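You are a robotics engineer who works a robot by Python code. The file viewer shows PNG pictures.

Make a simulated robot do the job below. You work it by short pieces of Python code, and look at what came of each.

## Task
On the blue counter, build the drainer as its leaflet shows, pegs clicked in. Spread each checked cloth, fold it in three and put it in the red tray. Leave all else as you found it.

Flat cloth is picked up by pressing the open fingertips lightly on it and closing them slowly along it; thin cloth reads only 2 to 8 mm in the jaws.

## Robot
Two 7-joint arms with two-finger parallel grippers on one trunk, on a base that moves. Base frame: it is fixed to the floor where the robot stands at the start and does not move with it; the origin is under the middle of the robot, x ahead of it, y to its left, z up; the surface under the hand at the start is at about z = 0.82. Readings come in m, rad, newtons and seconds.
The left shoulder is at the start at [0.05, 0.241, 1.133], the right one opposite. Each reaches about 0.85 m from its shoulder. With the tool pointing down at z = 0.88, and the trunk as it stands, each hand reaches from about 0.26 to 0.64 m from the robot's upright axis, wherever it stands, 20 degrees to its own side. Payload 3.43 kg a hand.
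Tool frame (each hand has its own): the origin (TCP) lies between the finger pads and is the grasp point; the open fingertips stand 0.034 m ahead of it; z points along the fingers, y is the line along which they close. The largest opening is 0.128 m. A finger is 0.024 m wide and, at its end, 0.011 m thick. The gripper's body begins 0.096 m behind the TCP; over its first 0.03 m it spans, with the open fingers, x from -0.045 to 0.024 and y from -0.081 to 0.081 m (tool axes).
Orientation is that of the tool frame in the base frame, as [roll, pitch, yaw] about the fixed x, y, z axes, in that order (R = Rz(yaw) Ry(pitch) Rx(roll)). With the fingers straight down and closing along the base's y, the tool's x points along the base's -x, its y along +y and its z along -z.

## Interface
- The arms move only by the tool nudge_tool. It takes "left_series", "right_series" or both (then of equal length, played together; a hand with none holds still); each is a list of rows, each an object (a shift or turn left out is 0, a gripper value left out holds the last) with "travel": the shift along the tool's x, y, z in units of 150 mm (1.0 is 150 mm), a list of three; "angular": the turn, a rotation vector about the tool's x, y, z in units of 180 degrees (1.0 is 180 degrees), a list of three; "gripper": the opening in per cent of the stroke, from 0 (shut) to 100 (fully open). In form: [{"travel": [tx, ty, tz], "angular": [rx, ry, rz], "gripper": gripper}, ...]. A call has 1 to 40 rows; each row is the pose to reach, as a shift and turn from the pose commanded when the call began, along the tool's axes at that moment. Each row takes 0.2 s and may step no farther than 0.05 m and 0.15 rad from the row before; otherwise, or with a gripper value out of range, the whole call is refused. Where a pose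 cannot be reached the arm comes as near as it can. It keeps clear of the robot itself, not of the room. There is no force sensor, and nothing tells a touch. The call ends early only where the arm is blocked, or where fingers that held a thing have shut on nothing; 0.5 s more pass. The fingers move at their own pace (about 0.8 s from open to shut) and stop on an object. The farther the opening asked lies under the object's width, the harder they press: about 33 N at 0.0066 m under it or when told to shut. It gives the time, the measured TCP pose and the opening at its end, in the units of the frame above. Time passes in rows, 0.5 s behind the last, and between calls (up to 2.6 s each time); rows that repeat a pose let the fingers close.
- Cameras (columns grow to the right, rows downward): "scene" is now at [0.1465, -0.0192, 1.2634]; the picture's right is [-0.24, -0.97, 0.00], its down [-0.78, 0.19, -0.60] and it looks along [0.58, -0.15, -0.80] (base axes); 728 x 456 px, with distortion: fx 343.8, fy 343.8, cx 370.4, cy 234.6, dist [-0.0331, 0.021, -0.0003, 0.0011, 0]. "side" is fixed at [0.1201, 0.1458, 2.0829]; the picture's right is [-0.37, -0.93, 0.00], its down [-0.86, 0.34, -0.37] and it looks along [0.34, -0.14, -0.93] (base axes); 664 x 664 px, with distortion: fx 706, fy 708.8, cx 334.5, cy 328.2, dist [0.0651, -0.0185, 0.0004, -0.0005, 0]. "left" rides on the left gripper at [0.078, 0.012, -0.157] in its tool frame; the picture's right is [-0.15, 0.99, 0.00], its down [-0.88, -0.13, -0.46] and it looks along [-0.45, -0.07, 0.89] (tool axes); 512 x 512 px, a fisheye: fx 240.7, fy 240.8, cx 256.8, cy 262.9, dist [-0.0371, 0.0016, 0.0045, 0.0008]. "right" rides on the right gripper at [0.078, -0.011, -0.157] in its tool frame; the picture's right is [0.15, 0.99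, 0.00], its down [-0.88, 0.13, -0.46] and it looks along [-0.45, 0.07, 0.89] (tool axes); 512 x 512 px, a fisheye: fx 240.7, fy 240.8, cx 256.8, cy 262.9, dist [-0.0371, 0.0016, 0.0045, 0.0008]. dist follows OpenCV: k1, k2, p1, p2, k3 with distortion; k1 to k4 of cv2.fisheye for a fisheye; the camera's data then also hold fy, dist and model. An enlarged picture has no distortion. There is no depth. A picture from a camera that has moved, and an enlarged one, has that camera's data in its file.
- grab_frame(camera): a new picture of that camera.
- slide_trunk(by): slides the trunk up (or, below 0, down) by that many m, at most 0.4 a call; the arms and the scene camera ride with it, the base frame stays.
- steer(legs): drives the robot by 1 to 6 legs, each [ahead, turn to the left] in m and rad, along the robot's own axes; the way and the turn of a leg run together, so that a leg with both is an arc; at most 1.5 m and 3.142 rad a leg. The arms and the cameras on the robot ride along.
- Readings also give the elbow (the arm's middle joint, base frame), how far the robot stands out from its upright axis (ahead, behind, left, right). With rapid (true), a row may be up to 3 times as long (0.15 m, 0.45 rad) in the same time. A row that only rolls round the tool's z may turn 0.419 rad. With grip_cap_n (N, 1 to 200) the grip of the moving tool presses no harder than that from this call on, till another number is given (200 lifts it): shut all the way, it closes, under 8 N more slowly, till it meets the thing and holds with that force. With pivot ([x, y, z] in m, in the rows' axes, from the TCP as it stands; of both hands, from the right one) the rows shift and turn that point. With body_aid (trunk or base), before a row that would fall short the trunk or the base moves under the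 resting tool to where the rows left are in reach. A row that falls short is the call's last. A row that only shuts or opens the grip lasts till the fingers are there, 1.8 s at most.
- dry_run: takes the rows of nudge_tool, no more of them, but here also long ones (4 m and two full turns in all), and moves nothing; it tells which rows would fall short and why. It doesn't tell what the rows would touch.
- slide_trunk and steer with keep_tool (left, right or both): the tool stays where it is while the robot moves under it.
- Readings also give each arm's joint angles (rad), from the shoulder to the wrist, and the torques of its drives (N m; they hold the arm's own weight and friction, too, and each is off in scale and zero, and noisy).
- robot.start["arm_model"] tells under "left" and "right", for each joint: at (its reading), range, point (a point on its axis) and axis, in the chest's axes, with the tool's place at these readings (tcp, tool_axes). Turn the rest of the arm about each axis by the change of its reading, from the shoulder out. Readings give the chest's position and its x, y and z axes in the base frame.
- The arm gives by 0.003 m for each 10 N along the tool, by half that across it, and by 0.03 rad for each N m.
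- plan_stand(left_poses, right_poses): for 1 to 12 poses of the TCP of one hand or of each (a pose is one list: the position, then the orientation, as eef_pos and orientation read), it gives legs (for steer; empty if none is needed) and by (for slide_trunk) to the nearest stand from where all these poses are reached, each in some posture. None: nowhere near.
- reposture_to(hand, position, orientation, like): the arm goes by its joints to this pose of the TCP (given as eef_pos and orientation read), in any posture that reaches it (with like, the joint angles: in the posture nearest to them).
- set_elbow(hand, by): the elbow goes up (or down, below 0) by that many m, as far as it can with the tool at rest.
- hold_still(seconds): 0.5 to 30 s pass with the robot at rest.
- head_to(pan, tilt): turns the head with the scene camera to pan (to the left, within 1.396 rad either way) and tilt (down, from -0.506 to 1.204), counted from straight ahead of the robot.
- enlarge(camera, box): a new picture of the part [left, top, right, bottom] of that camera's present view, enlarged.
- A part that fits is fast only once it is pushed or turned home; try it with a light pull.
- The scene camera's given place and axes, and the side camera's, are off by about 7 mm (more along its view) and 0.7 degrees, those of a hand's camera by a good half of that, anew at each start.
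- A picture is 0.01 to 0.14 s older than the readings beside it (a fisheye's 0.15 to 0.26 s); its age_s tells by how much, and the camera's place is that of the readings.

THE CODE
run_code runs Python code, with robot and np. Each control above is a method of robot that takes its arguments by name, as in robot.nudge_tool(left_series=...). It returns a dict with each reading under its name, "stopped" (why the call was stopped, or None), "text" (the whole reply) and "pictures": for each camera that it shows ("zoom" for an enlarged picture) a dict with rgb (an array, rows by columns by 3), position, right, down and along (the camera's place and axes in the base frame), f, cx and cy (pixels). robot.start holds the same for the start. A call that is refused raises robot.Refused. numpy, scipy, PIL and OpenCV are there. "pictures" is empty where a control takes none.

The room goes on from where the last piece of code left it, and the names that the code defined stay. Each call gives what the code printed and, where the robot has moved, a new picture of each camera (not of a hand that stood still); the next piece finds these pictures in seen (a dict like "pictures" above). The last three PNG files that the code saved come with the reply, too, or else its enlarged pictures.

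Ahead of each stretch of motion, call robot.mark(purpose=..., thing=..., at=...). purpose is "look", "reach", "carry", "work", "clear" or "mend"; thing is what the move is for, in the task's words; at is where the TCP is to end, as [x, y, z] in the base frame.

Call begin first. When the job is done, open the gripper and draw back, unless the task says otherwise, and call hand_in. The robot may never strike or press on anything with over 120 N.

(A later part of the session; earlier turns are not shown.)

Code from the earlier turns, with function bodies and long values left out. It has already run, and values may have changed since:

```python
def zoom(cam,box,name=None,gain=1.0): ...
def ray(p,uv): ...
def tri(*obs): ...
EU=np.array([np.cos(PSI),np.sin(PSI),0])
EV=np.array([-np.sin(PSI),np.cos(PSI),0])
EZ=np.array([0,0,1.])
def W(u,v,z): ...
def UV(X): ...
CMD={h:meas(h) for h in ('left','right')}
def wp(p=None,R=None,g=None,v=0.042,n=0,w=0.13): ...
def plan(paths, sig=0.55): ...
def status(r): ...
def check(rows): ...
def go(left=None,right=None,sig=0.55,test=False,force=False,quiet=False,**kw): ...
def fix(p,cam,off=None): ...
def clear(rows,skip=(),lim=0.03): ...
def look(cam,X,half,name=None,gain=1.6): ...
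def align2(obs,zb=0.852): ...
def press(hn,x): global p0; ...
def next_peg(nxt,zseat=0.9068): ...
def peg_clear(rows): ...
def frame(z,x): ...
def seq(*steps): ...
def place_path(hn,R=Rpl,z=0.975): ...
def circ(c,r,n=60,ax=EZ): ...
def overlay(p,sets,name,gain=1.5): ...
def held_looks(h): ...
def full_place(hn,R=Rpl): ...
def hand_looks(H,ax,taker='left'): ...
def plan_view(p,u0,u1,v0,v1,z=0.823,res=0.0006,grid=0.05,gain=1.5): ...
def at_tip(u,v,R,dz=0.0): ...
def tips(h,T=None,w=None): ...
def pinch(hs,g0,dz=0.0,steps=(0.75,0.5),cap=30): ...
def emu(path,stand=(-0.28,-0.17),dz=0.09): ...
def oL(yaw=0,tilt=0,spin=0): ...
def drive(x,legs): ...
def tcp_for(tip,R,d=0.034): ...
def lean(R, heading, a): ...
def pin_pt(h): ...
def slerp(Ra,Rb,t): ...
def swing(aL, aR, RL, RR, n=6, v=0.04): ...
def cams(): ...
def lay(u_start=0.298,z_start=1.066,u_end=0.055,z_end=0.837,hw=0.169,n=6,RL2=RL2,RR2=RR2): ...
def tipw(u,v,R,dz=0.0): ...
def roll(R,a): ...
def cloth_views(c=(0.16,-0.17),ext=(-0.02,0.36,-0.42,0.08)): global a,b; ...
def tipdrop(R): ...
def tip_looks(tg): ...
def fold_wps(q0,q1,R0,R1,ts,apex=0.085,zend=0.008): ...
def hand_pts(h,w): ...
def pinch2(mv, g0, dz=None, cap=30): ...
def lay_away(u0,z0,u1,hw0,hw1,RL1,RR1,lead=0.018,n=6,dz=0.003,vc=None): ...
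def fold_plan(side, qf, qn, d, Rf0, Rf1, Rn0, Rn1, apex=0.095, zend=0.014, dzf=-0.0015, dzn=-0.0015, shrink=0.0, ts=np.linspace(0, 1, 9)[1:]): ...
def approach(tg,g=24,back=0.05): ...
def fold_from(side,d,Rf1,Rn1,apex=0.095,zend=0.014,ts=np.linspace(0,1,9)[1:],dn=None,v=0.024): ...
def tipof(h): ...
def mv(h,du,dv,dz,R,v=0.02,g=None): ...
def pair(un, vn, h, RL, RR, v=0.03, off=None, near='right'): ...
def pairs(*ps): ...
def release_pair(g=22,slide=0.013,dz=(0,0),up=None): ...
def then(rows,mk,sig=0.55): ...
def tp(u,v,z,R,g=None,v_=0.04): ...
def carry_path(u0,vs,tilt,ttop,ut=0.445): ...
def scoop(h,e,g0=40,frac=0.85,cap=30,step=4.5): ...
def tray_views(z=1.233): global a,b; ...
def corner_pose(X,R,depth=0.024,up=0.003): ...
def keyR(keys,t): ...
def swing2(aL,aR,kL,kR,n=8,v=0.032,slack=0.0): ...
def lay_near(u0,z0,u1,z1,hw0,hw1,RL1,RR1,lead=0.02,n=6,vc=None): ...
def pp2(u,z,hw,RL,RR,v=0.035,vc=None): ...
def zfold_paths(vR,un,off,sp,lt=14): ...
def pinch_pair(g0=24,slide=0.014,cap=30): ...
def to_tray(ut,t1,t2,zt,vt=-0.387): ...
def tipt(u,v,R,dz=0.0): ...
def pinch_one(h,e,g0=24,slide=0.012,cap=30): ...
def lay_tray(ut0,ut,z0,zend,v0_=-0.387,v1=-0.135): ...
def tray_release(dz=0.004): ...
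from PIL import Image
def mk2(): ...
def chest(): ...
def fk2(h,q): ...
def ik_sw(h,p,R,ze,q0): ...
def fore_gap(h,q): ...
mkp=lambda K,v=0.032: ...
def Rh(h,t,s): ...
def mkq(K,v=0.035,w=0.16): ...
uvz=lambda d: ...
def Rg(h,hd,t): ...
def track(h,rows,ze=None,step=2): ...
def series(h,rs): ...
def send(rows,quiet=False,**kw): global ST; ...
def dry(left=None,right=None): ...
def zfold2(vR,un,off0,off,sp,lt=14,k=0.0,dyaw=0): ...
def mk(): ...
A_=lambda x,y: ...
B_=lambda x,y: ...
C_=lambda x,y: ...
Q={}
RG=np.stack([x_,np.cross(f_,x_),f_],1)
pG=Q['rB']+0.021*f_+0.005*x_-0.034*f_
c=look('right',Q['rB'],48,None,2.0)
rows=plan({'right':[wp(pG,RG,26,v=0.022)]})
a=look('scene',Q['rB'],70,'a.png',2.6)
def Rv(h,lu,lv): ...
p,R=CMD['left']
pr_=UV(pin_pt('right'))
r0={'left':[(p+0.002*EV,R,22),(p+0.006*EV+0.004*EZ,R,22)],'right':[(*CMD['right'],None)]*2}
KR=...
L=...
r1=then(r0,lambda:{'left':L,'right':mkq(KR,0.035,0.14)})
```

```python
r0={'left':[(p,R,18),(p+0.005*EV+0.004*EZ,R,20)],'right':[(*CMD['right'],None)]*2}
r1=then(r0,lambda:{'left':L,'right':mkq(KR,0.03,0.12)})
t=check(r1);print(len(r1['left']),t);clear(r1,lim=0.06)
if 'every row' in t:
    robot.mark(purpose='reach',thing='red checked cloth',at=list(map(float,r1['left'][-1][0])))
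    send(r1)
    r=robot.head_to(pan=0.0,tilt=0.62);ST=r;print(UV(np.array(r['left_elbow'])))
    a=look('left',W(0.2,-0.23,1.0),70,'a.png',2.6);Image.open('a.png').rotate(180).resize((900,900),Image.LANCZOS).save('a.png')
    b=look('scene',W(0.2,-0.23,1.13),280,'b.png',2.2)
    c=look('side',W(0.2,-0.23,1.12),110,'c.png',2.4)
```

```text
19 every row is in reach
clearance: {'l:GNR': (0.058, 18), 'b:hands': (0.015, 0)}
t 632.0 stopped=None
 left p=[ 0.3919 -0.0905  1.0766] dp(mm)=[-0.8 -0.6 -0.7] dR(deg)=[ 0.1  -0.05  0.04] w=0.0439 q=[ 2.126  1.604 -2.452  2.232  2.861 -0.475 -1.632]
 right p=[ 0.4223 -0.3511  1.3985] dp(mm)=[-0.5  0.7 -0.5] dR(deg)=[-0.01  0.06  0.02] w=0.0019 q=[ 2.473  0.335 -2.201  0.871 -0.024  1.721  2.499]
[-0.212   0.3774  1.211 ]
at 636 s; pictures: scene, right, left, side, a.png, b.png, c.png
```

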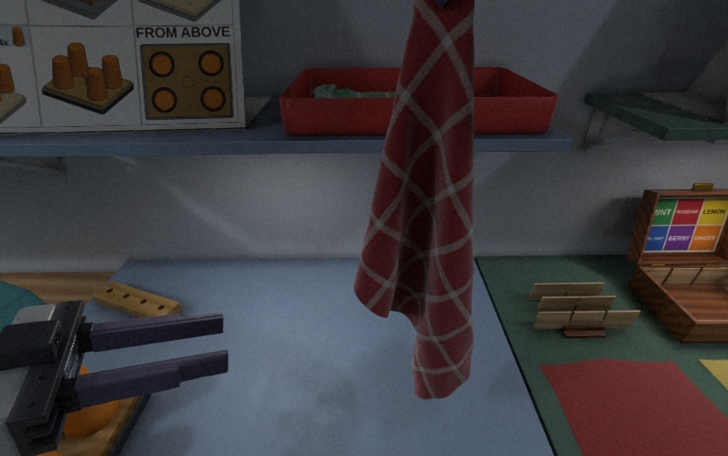

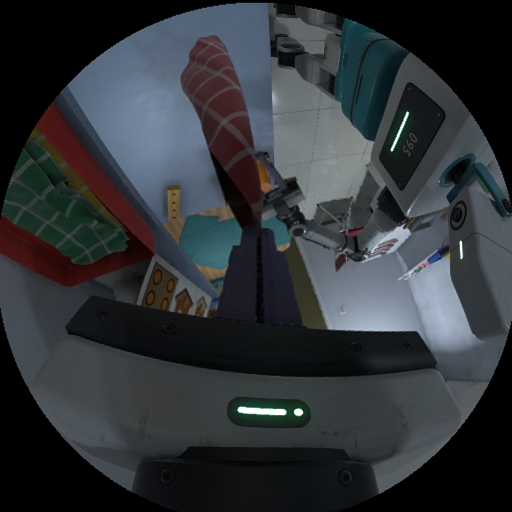

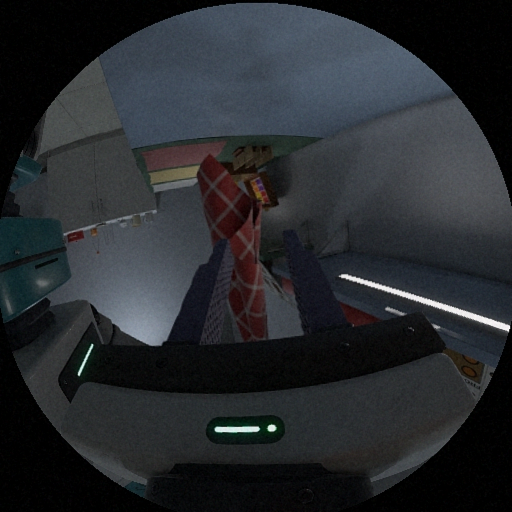

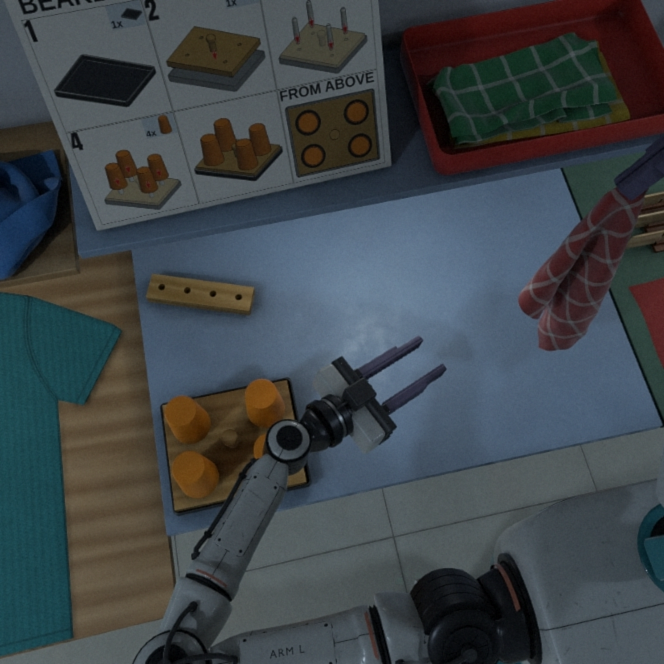

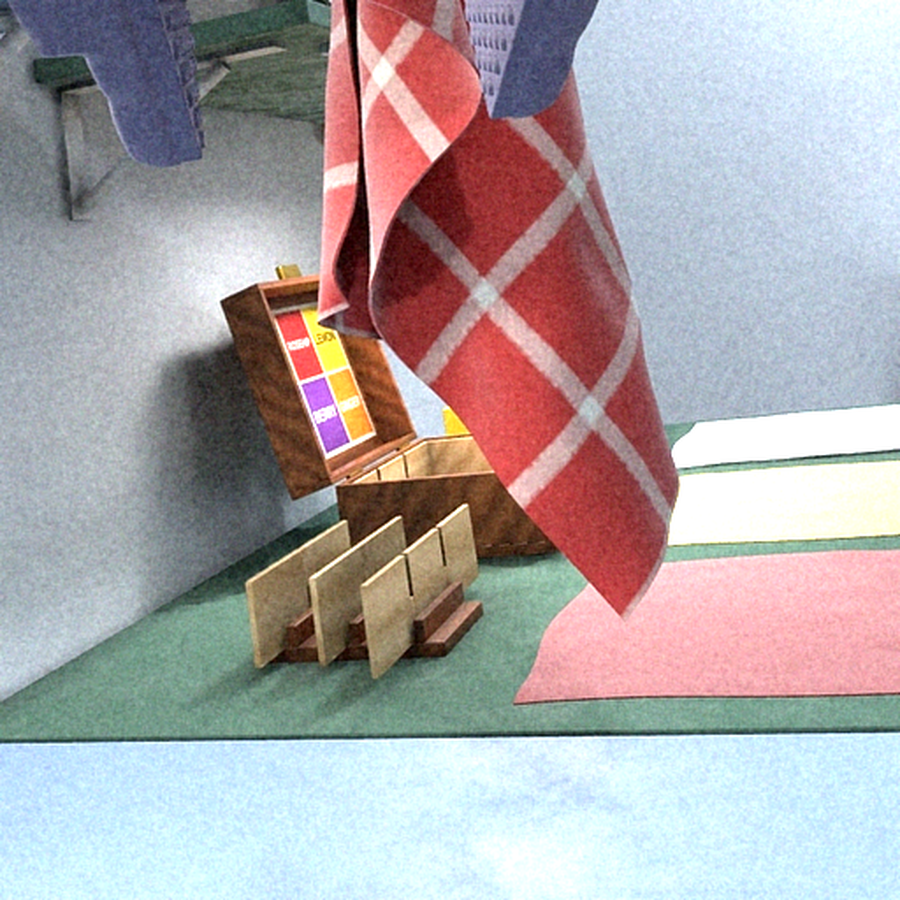

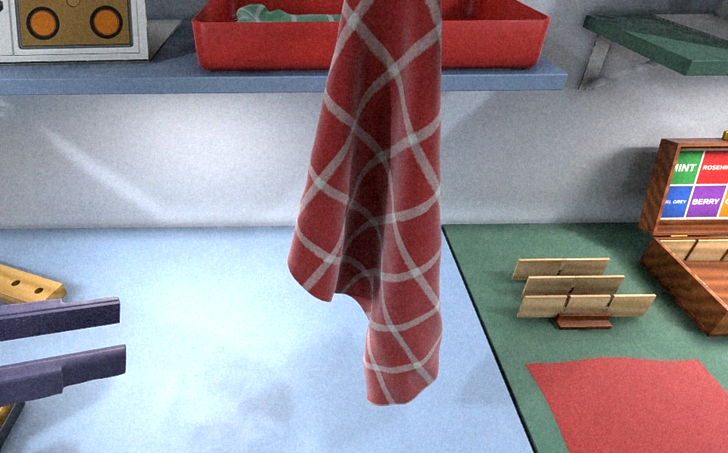

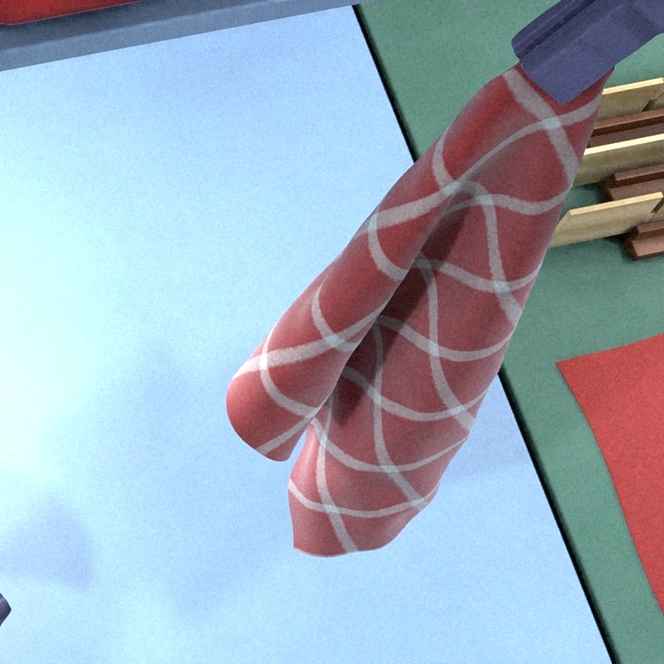

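```python
aE=a;pr=pin_pt('right');print(UV(pr))
k_=512/900
o,dd=ray(aE,(511-318*k_,511-322*k_));S=[o+t*dd for t in np.arange(0.36,0.52,0.01)]
for Y in S[::2]: print(np.round(UV(Y),3),round(np.linalg.norm(Y-pr),3))
z=fix(zoom('left',[228,185,288,245],'a.png',2.8),'left');Image.open('a.png').rotate(180).resize((1024,1024),Image.LANCZOS).save('a.png')
z2=fix(zoom('right',[160,30,270,140],None),'right');overlay(z2,[S],'b.png',2.4);Image.open('b.png').resize((1024,1024),Image.LANCZOS).save('b.png')
z3=fix(zoom('right',[185,130,305,250],'c.png',2.8),'right')
```

```text
[ 0.19 -0.23  1.38]
[ 0.206 -0.164  1.025] 0.361
[ 0.214 -0.183  1.024] 0.36
[ 0.222 -0.201  1.024] 0.359
[ 0.23  -0.219  1.023] 0.36
[ 0.238 -0.238  1.022] 0.361
[ 0.246 -0.256  1.021] 0.364
[ 0.254 -0.274  1.02 ] 0.368
[ 0.262 -0.293  1.02 ] 0.373
[ 0.27  -0.311  1.019] 0.379
at 637 s; pictures: a.png, b.png, c.png
```

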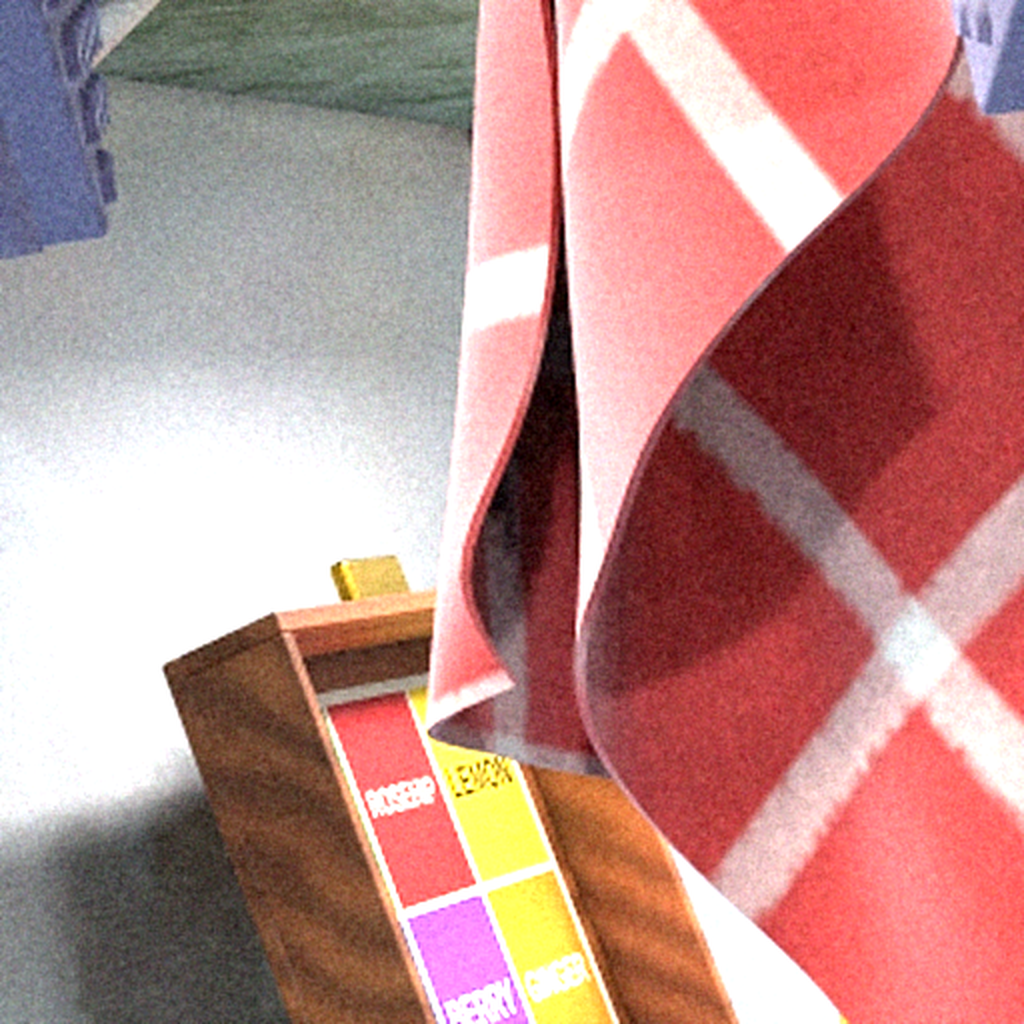

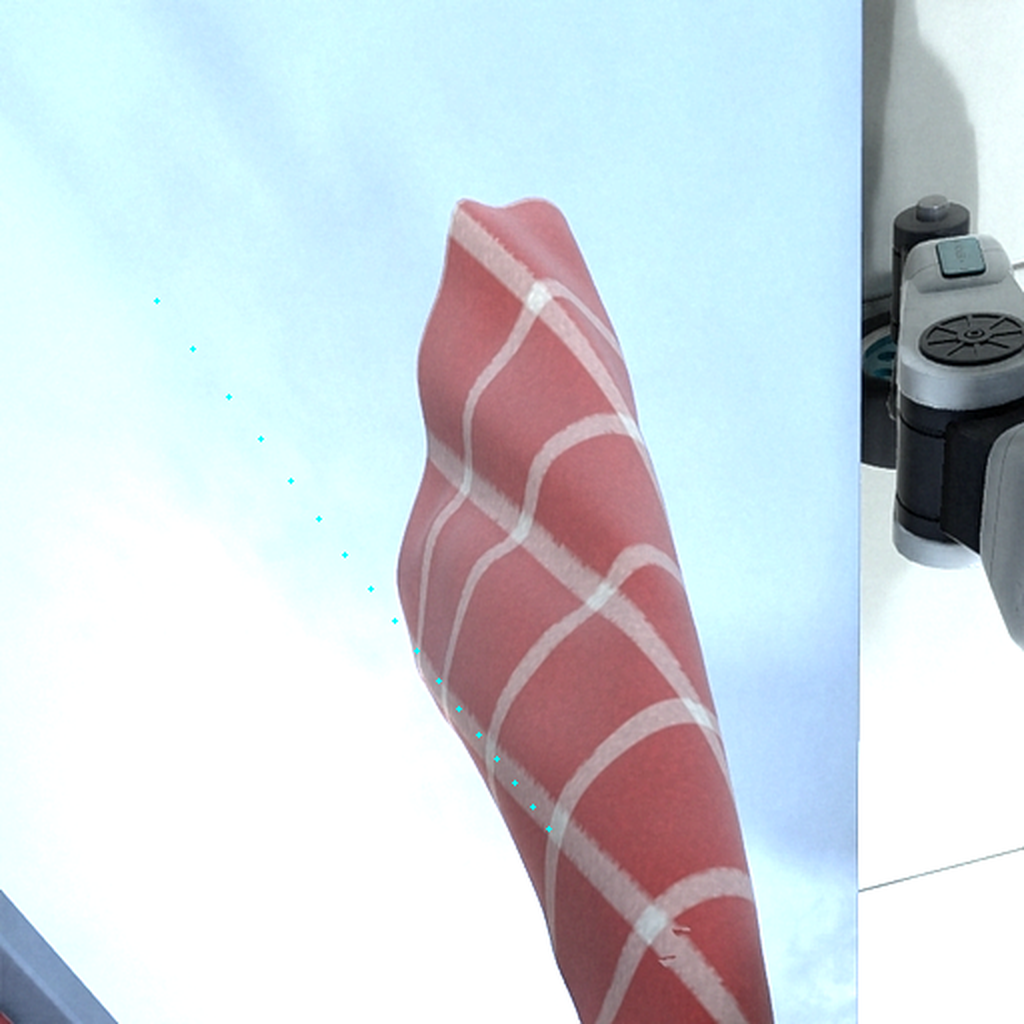

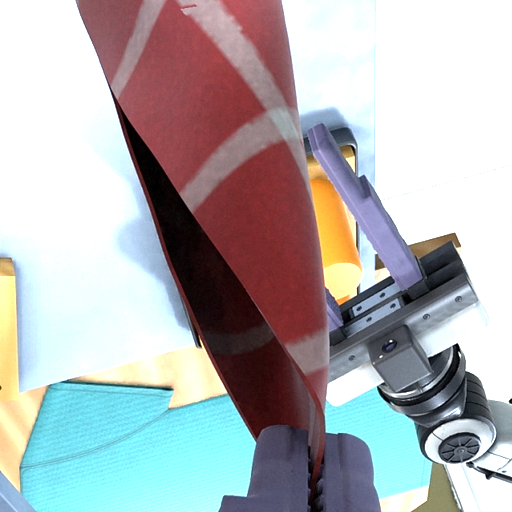

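```python
zE=z
L=[tp(0.185,-0.06,1.05,oL(-80,84,0)),tp(0.238,-0.125,1.022,oL(-97,92,0),24)]
rows=go(left=L,test=True);clear(rows,lim=0.06)
for ze in (1.0,1.05,1.1):
    q,e=ik_sw('left',*rows['left'][-1][:2],ze,[0.9,0.4,-0.9,1.3,2.4,-1.3,-1.5]);print(np.round(q,2),round(e,4),round(fore_gap('left',q),3))
if 'every row' in check(rows):
    robot.mark(purpose='reach',thing='red checked cloth',at=list(map(float,rows['left'][-1][0])))
    send(rows);print(UV(np.array(ST['left_elbow'])))
    z=look('left',W(0.222,-0.22,1.03),42,'a.png',2.8);Image.open('a.png').rotate(180).resize((1024,1024),Image.LANCZOS).save('a.png')
```

```text
7 rows: left hand would fall short: row 1, 2, 3, 4, 5, 6, 7 (row 1: joint 3, 5 at its end (1 is at the shoulder); short by 0.008 m and 0.035 rad; another posture of the arm reaches the last pose; with body_aid the robot looks for a place from which the rows are in reach)
clearance: {'l:GFR': (0.042, 2), 'l:GNR': (0.047, 1)}
[ 0.65  0.34 -0.33  1.11  2.07 -1.57 -1.47] 0.0 0.03
[ 0.82  0.57 -0.87  1.11  2.56 -1.36 -1.67] 0.0 0.04
[ 1.01  0.66 -1.25  1.11  2.86 -1.28 -1.82] 0.0085 0.051
at 637 s; pictures: scene, side
```

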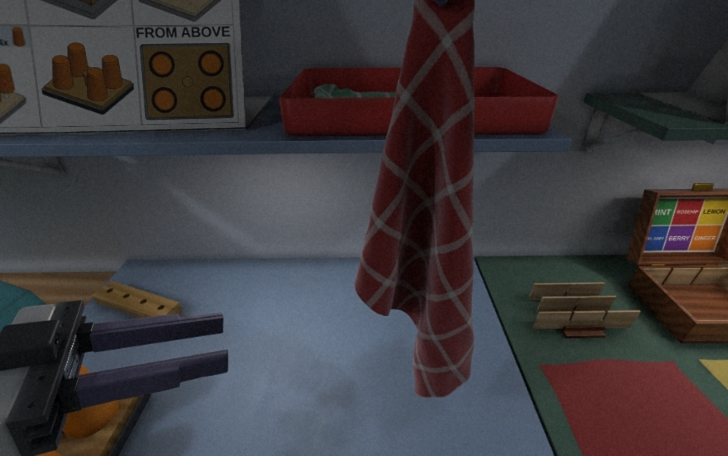

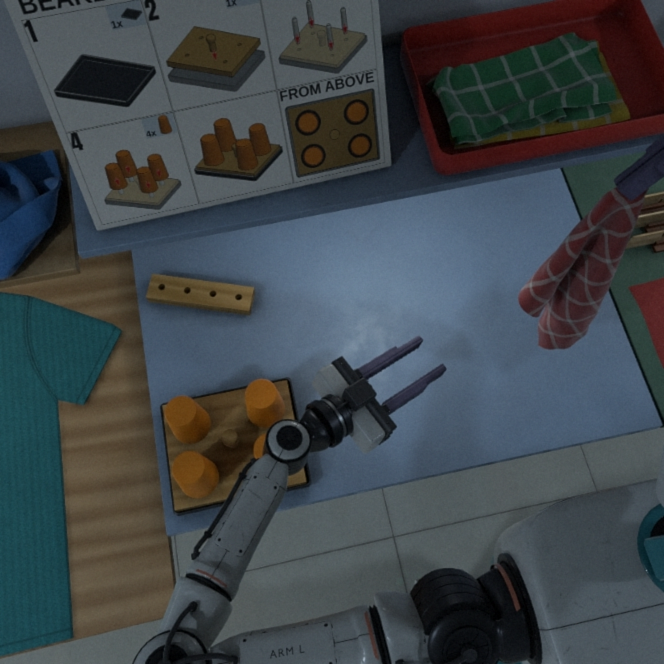

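```python
RRc=CMD['right'][1]
Rr=mkq([(0.19,-0.245,1.39,RRc),(0.19,-0.26,1.40,RRc),(0.19,-0.275,1.41,RRc)])
for name,L in (('a',[tp(0.175,-0.06,1.07,oL(-80,72,0)),tp(0.215,-0.12,1.06,oL(-92,78,0)),tp(0.238,-0.17,1.052,oL(-98,90,0),24)]),
               ('b',[tp(0.19,-0.06,1.075,oL(-78,68,0)),tp(0.225,-0.13,1.065,oL(-94,74,0)),tp(0.238,-0.17,1.054,oL(-98,84,0),24)])):
    print(name,end=' ');rows=go(left=L,right=Rr,test=True);clear(rows,lim=0.06)
    globals()['rows_'+name]=rows
```

```text
a 8 rows: left hand would fall short: row 1, 2, 3, 4, 5 (row 1: joint 3, 5 at its end (1 is at the shoulder); short by 0.006 m and 0.017 rad; another posture of the arm reaches the last pose; with body_aid the robot looks for a place from which the rows are in reach)
clearance: {}
b 8 rows: left hand would fall short: row 1 (row 1: joint 3, 5 at its end (1 is at the shoulder); short by 0.006 m and 0.017 rad; another posture of the arm reaches the last pose; with body_aid the robot looks for a place from which the rows are in reach)
clearance: {'l:shelf': (0.048, 4)}
at 637 s; pictures: scene, side
```

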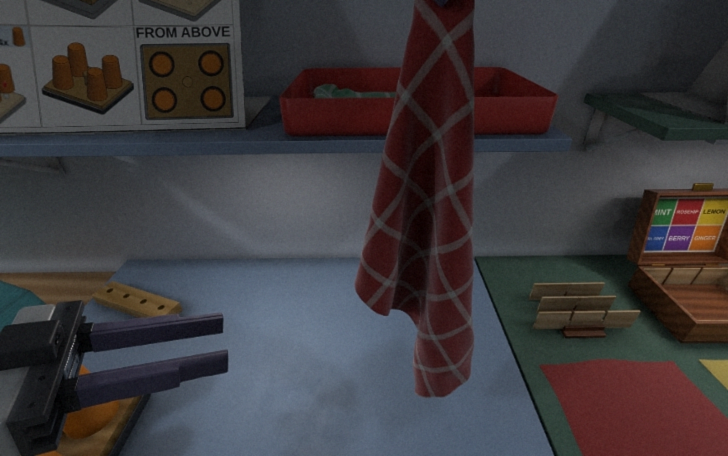

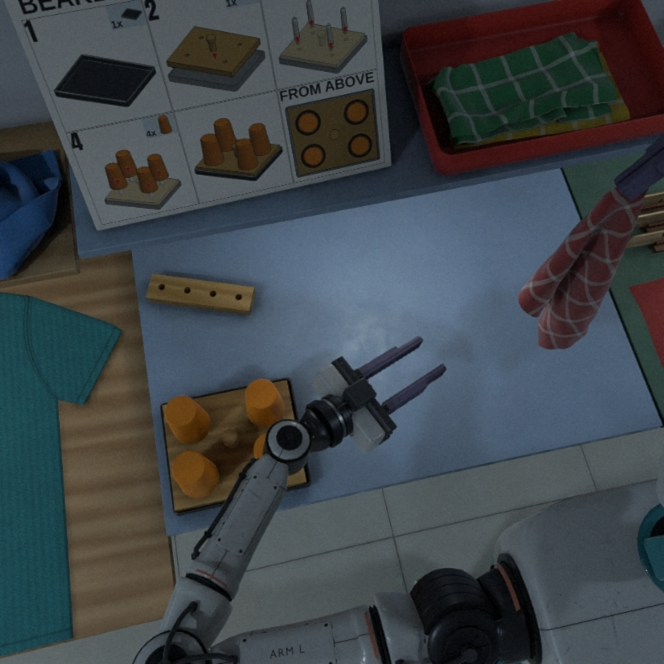

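```python
robot.mark(purpose='reach',thing='red checked cloth',at=list(map(float,rows_a['left'][-1][0])))
r=robot.set_elbow(hand='left',by=-0.08);ST=r;print(status(r),UV(np.array(r['left_elbow'])))
L=[tp(0.175,-0.065,1.07,oL(-78,79,0)),tp(0.212,-0.12,1.06,oL(-89,84,0)),tp(0.238,-0.17,1.052,oL(-98,90,0),24)]
rows=go(left=L,right=Rr,test=True);clear(rows,lim=0.06)
if 'every row' in check(rows):
    send(rows);print(UV(np.array(ST['left_elbow'])),fore_gap('left',ST['left_joint angles']))
    robot.hold_still(seconds=0.6)
    z=look('left',W(0.222,-0.265,1.06),42,'a.png',2.8);Image.open('a.png').rotate(180).resize((1024,1024),Image.LANCZOS).save('a.png')
```

```text
t 637.2 stopped=None
 left p=[ 0.3922 -0.0905  1.0767] dp(mm)=[-0.5 -0.6 -0.6] dR(deg)=[ 0.1  -0.05  0.04] w=0.0439 q=[ 2.126  1.604 -2.452  2.232  2.859 -0.475 -1.63 ]
 right p=[ 0.4225 -0.3511  1.3985] dp(mm)=[-0.3  0.7 -0.5] dR(deg)=[0.05 0.14 0.09] w=0.0019 q=[ 2.475  0.335 -2.201  0.873 -0.023  1.719  2.499] [-0.212   0.3774  1.211 ]
7 rows: left hand would fall short: row 1, 2, 3, 4, 5, 6, 7 (row 1: joint 3, 5 at its end (1 is at the shoulder); short by 0.009 m and 0.035 rad; another posture of the arm reaches the last pose; with body_aid the robot looks for a place from which the rows are in reach)
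clearance: {'l:GNR': (0.058, 0)}
at 637 s; pictures: scene, side
```

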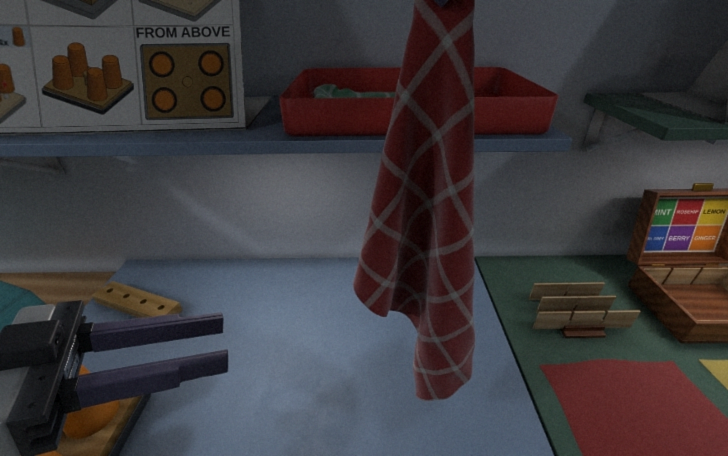

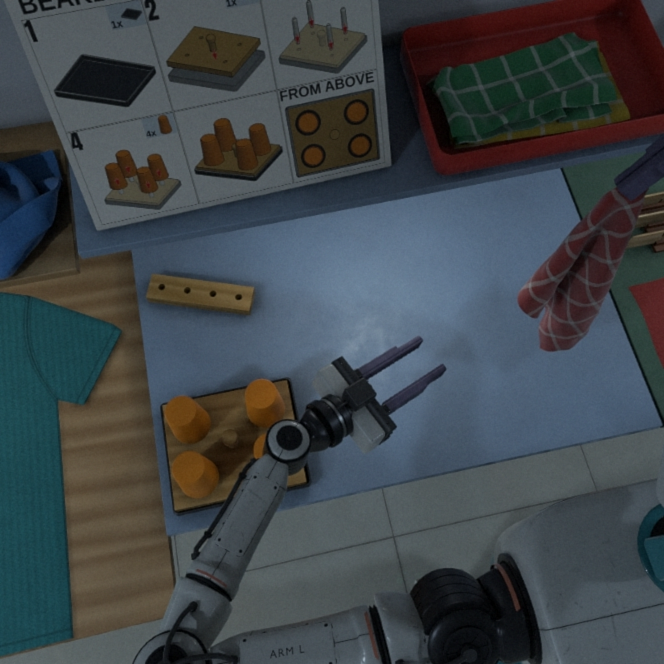

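```python
Rr=mkq([(0.19,-0.24,1.387,RRc),(0.19,-0.252,1.395,RRc),(0.19,-0.264,1.403,RRc),(0.19,-0.275,1.41,RRc)])
cands={'c':[tp(0.145,-0.022,1.062,oL(-67,68,0)),tp(0.195,-0.08,1.06,oL(-78,66,0)),tp(0.228,-0.14,1.056,oL(-93,77,0)),tp(0.238,-0.17,1.052,oL(-98,90,0),24)],
'd':[tp(0.14,-0.005,1.055,oL(-66,64,0)),tp(0.195,-0.08,1.058,oL(-76,65,0)),tp(0.228,-0.14,1.056,oL(-92,78,0)),tp(0.238,-0.17,1.052,oL(-98,90,0),24)],
'e':[tp(0.16,-0.03,1.068,oL(-64,70,0)),tp(0.205,-0.085,1.06,oL(-74,70,0)),tp(0.228,-0.14,1.056,oL(-90,80,0)),tp(0.238,-0.17,1.052,oL(-98,90,0),24)]}
for name,L in cands.items():
    print(name,end=' ');rows=go(left=L,right=Rr,test=True);clear(rows,lim=0.06)
    globals()['rows_'+name]=rows
```

```text
c 10 rows: every row is in reach
clearance: {}
d 11 rows: every row is in reach
clearance: {}
e 9 rows: every row is in reach
clearance: {}
at 637 s; pictures: scene, side
```

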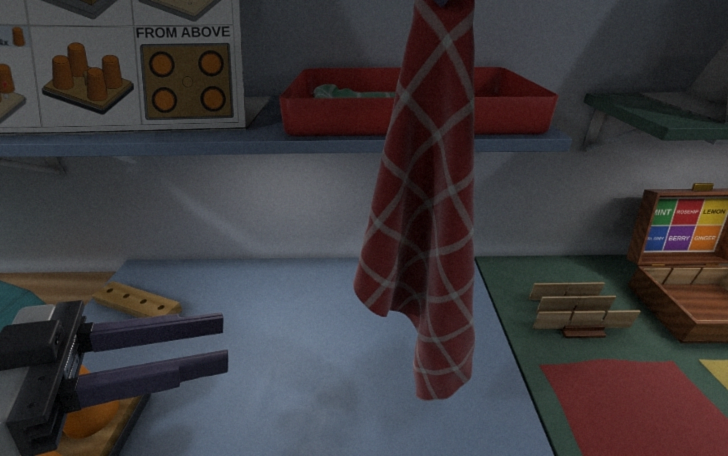

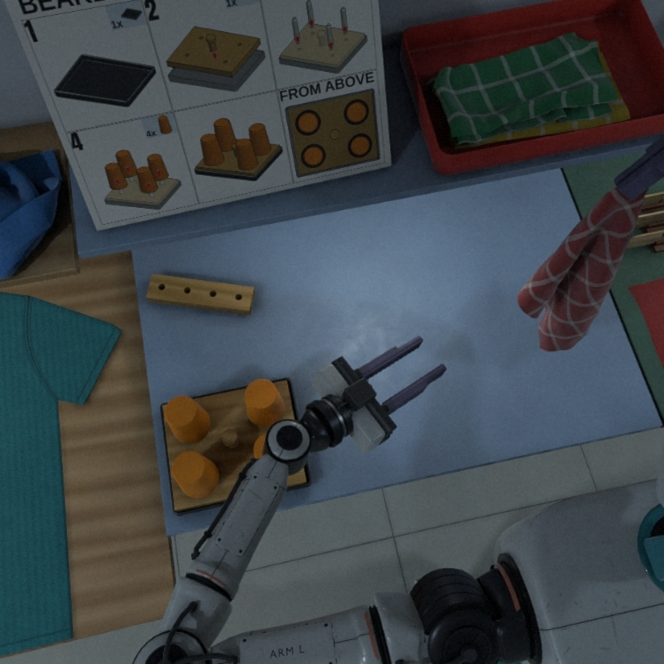

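```python
send(rows_e);print(UV(np.array(ST['left_elbow'])),fore_gap('left',ST['left_joint angles']))
robot.hold_still(seconds=1.5)
z=look('left',W(0.222,-0.265,1.06),42,'a.png',2.8);Image.open('a.png').rotate(180).resize((1024,1024),Image.LANCZOS).save('a.png')
z2=look('right',W(0.222,-0.265,1.06),30,'b.png',2.4)
c=look('side',W(0.21,-0.265,1.08),60,'c.png',2.4)
```

```text
t 639.7 stopped=None
 left p=[ 0.487  -0.2543  1.0513] dp(mm)=[-0.1 -0.7 -0.7] dR(deg)=[-0.05  0.21 -0.04] w=0.0310 q=[ 1.079  0.616 -1.283  1.201  2.841 -1.168 -1.733]
 right p=[ 0.4158 -0.3964  1.4288] dp(mm)=[ 0.1 -0.2 -0.2] dR(deg)=[0.05 0.14 0.09] w=0.0019 q=[ 2.457  0.328 -2.201  0.661 -0.028  1.913  2.484]
[0.0138 0.2311 1.103 ] 0.09030871819452436
at 642 s; pictures: scene, right, left, side, a.png, b.png, c.png
```

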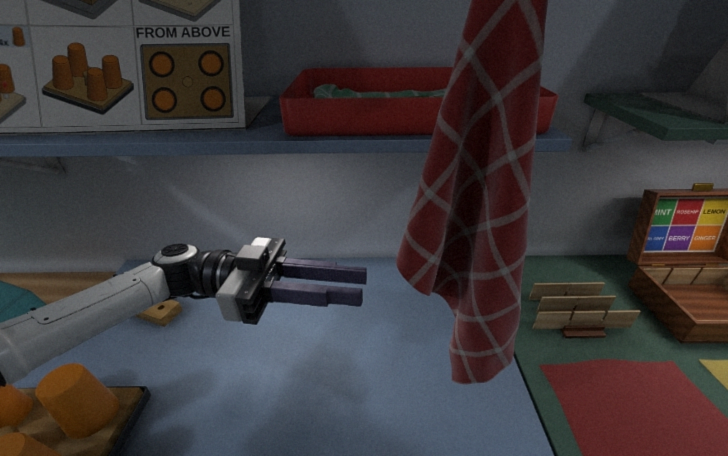

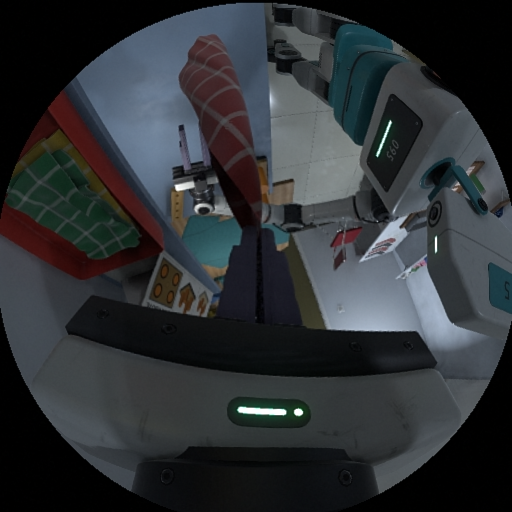

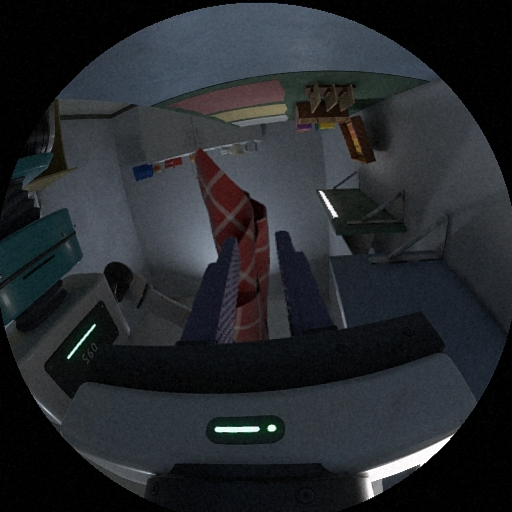

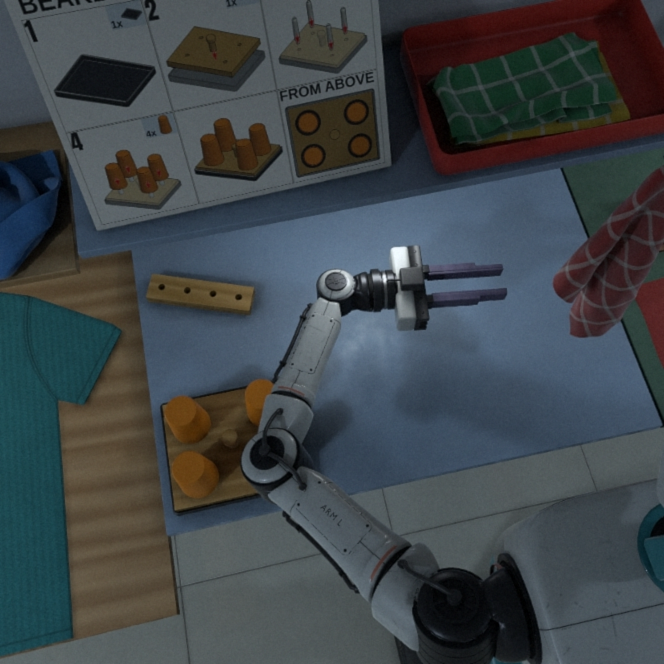

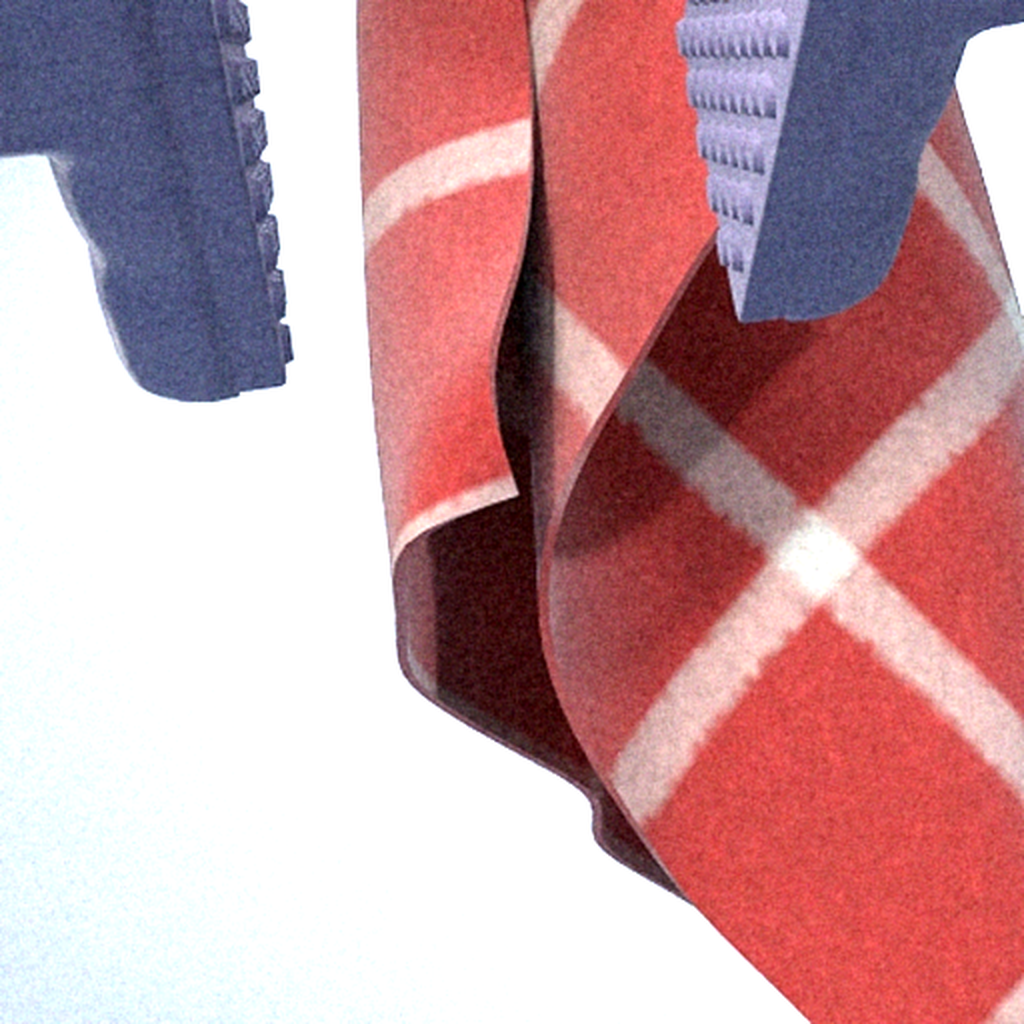

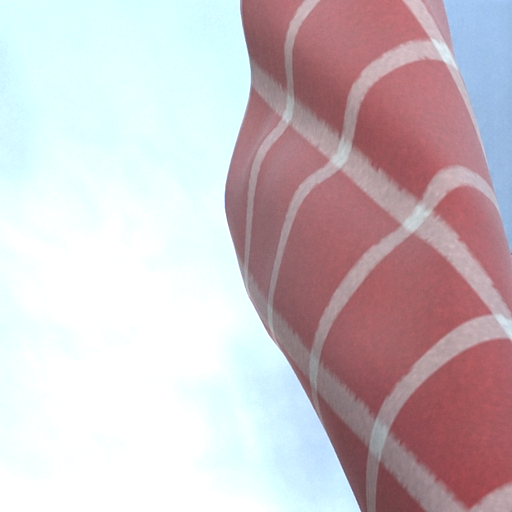

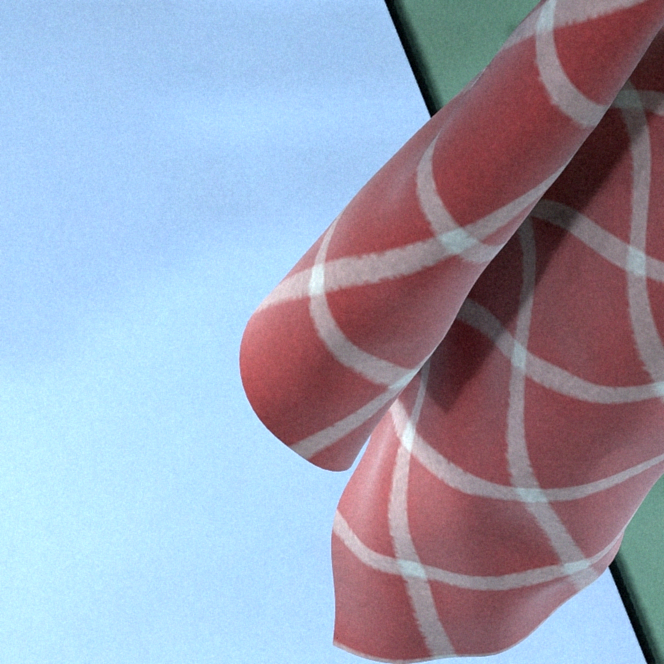

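```python
sh=-0.045*EV+0.03*EZ
zE2=dict(zE);zE2['position']=zE['position']+sh;zF=z
U1=lambda x,y:(zE2,(511.5-x/2,511.5-y/2));U2=lambda x,y:(zF,(511.5-x/2,511.5-y/2))
for nm,ob in (('tip',(U1(513,686),U2(518,496))),('stripe long',(U1(547,272),U2(531,145))),('stripe short',(U1(515,750),U2(425,690))),('ridge st',(U1(690,385),U2(635,372))),('ridge st2',(U1(735,900),U2(630,800))),('cross',(U1(915,645),U2(812,555)))):
    X,e=tri(*ob);Q[nm]=X;print(nm,np.round(UV(X),3),e,round(np.linalg.norm(X-pin_pt('right')),3))
# silhouettes as plan-view rays
for nm,ob in (('outer1',U1(428,732)),('outer2',U2(393,570)),('ridge1',U1(580,640)),('ridge2',U2(545,600))):
    o,dd=ray(*ob);print(nm,[np.round(UV(o+dd*((vv-UV(o)[1])/(dd@EV))),3).tolist() for vv in (-0.26,-0.28,-0.30,-0.32)])
```

```text
tip [ 0.222 -0.26   1.057] [0.0002, 0.0002] 0.355
stripe long [ 0.213 -0.266  1.099] [0.0, 0.0] 0.312
stripe short [ 0.232 -0.285  1.047] [0.0027, 0.0027] 0.366
ridge st [ 0.203 -0.284  1.082] [0.0043, 0.0043] 0.329
ridge st2 [ 0.21  -0.286  1.031] [0.0001, 0.0001] 0.38
cross [ 0.185 -0.285  1.055] [0.0001, 0.0001] 0.356
outer1 [[0.232, -0.26, 1.053], [0.241, -0.28, 1.053], [0.25, -0.3, 1.052], [0.259, -0.32, 1.051]]
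outer2 [[0.236, -0.26, 1.051], [0.233, -0.28, 1.057], [0.23, -0.3, 1.062], [0.227, -0.32, 1.068]]
ridge1 [[0.214, -0.26, 1.061], [0.221, -0.28, 1.06], [0.229, -0.3, 1.06], [0.237, -0.32, 1.059]]
ridge2 [[0.221, -0.26, 1.046], [0.217, -0.28, 1.051], [0.213, -0.3, 1.057], [0.209, -0.32, 1.062]]
at 642 s; pictures: none, as the robot has not moved
```

```python
R=oL(-73,92,0);dh=np.array([np.cos(np.radians(-73)),np.sin(np.radians(-73))]);lh=np.array([-dh[1],dh[0]])
tE=UV(Q['tip']);cE=tE[:2]+0.006*lh+0.017*dh
pE=W(cE[0],cE[1],1.0605)-0.034*R[:,2]
L=[wp(pE-0.075*R[:,2]+0.008*EU,slerp(CMD['left'][1],R,0.7),21,v=0.03),wp(pE-0.042*R[:,2],R,v=0.025)]
rows=go(left=L,test=True);clear(rows,lim=0.06)
if 'every row' in check(rows):
    robot.mark(purpose='reach',thing='red checked cloth',at=list(map(float,pE)))
    send(rows);print(UV(np.array(ST['left_elbow'])),fore_gap('left',ST['left_joint angles']))
    zs=[look('left',Q['tip'],34,None,2.8) for _ in range(3)]
    ims=[]
    for z in zs:
        overlay(z,[tips('left',(pE,R)),[Q['tip']]],'t.png',2.8);ims.append(np.asarray(Image.open('t.png').rotate(180)))
    Image.fromarray(np.hstack(ims)).save('a.png')
```

```text
6 rows: every row is in reach
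clearance: {}
t 643.9 stopped=None
 left p=[ 0.4461 -0.3098  1.0579] dp(mm)=[ 0.1 -0.2  0.1] dR(deg)=[0.17 0.06 0.12] w=0.0270 q=[ 0.717  0.702 -1.038  1.833  2.431 -0.34  -1.463]
 right p=[ 0.4156 -0.3962  1.4289] dp(mm)=[-0.1  0.  -0.1] dR(deg)=[0.05 0.14 0.09] w=0.0019 q=[ 2.457  0.326 -2.201  0.658 -0.028  1.916  2.484]
[-0.0516  0.254   1.042 ] 0.06300146688084918
at 644 s; pictures: scene, left, side, t.png, a.png
```

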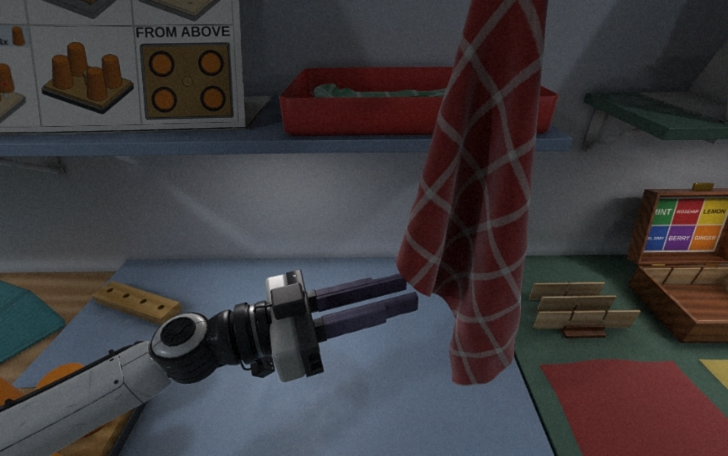

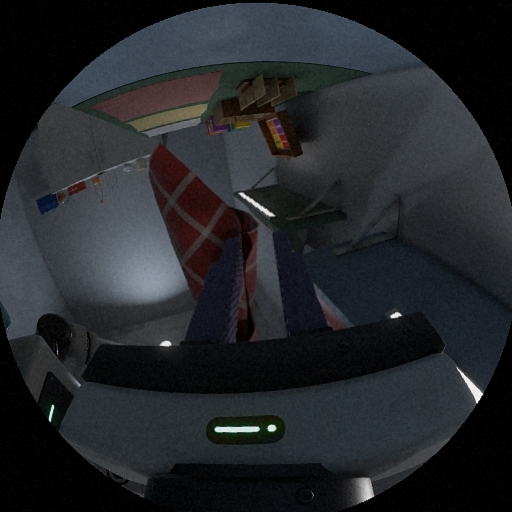

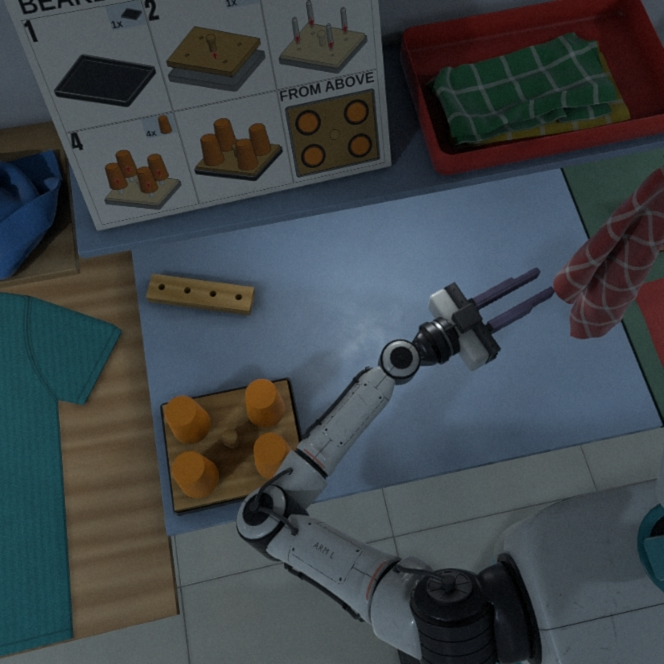

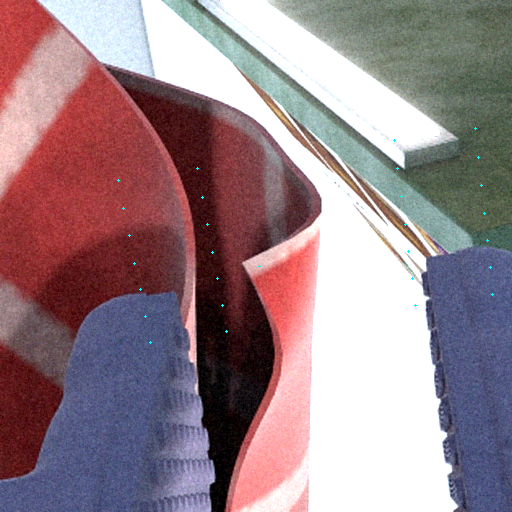

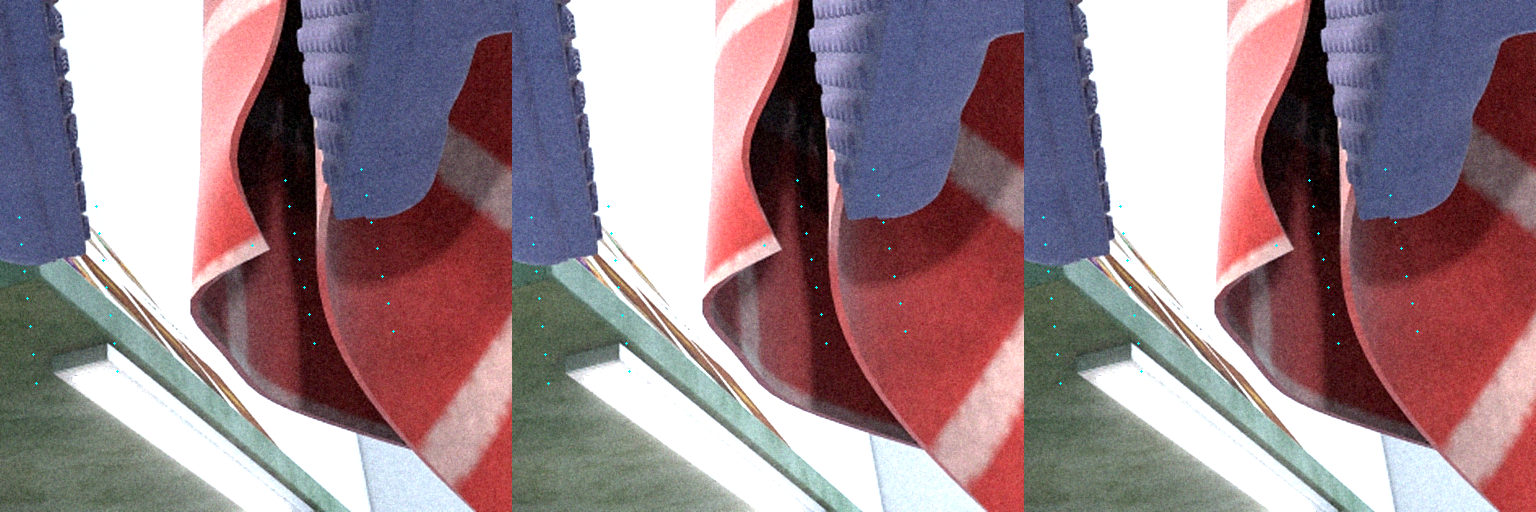

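```python
X,e=tri(U2(518,496),(zs[-1],(243,262)));print(UV(X),e)
tE=UV(X);cE=tE[:2]+0.0065*lh+0.0175*dh
pE=W(cE[0],cE[1],tE[2]+0.0035)-0.034*R[:,2]
rows=plan({'left':[wp(pE,R,None,v=0.016)]});rows['left']+=[(pE,R,12),(pE,R,0),(pE,R,0)]
t=check(rows);print(t)
if 'every row' in t:
    robot.mark(purpose='reach',thing='red checked cloth',at=list(map(float,pE)))
    send(rows,grip_cap_n=30)
    z=look('left',X,40,'a.png',2.8);Image.open('a.png').rotate(180).resize((900,900),Image.LANCZOS).save('a.png')
```

```text
[ 0.221  -0.2658  1.0586] [0.0004, 0.0004]
every row is in reach
t 646.6 stopped=None
 left p=[ 0.4504 -0.3578  1.0603] dp(mm)=[-0.2 -0.8 -0.6] dR(deg)=[0.23 0.06 0.06] w=0.0017 q=[ 0.808  0.578 -1.133  1.754  2.386 -0.267 -1.415]
 right p=[ 0.4156 -0.3962  1.4289] dp(mm)=[-0.1  0.  -0.1] dR(deg)=[0.05 0.14 0.09] w=0.0019 q=[ 2.457  0.328 -2.201  0.663 -0.028  1.913  2.484]
at 647 s; pictures: scene, left, side, a.png
```

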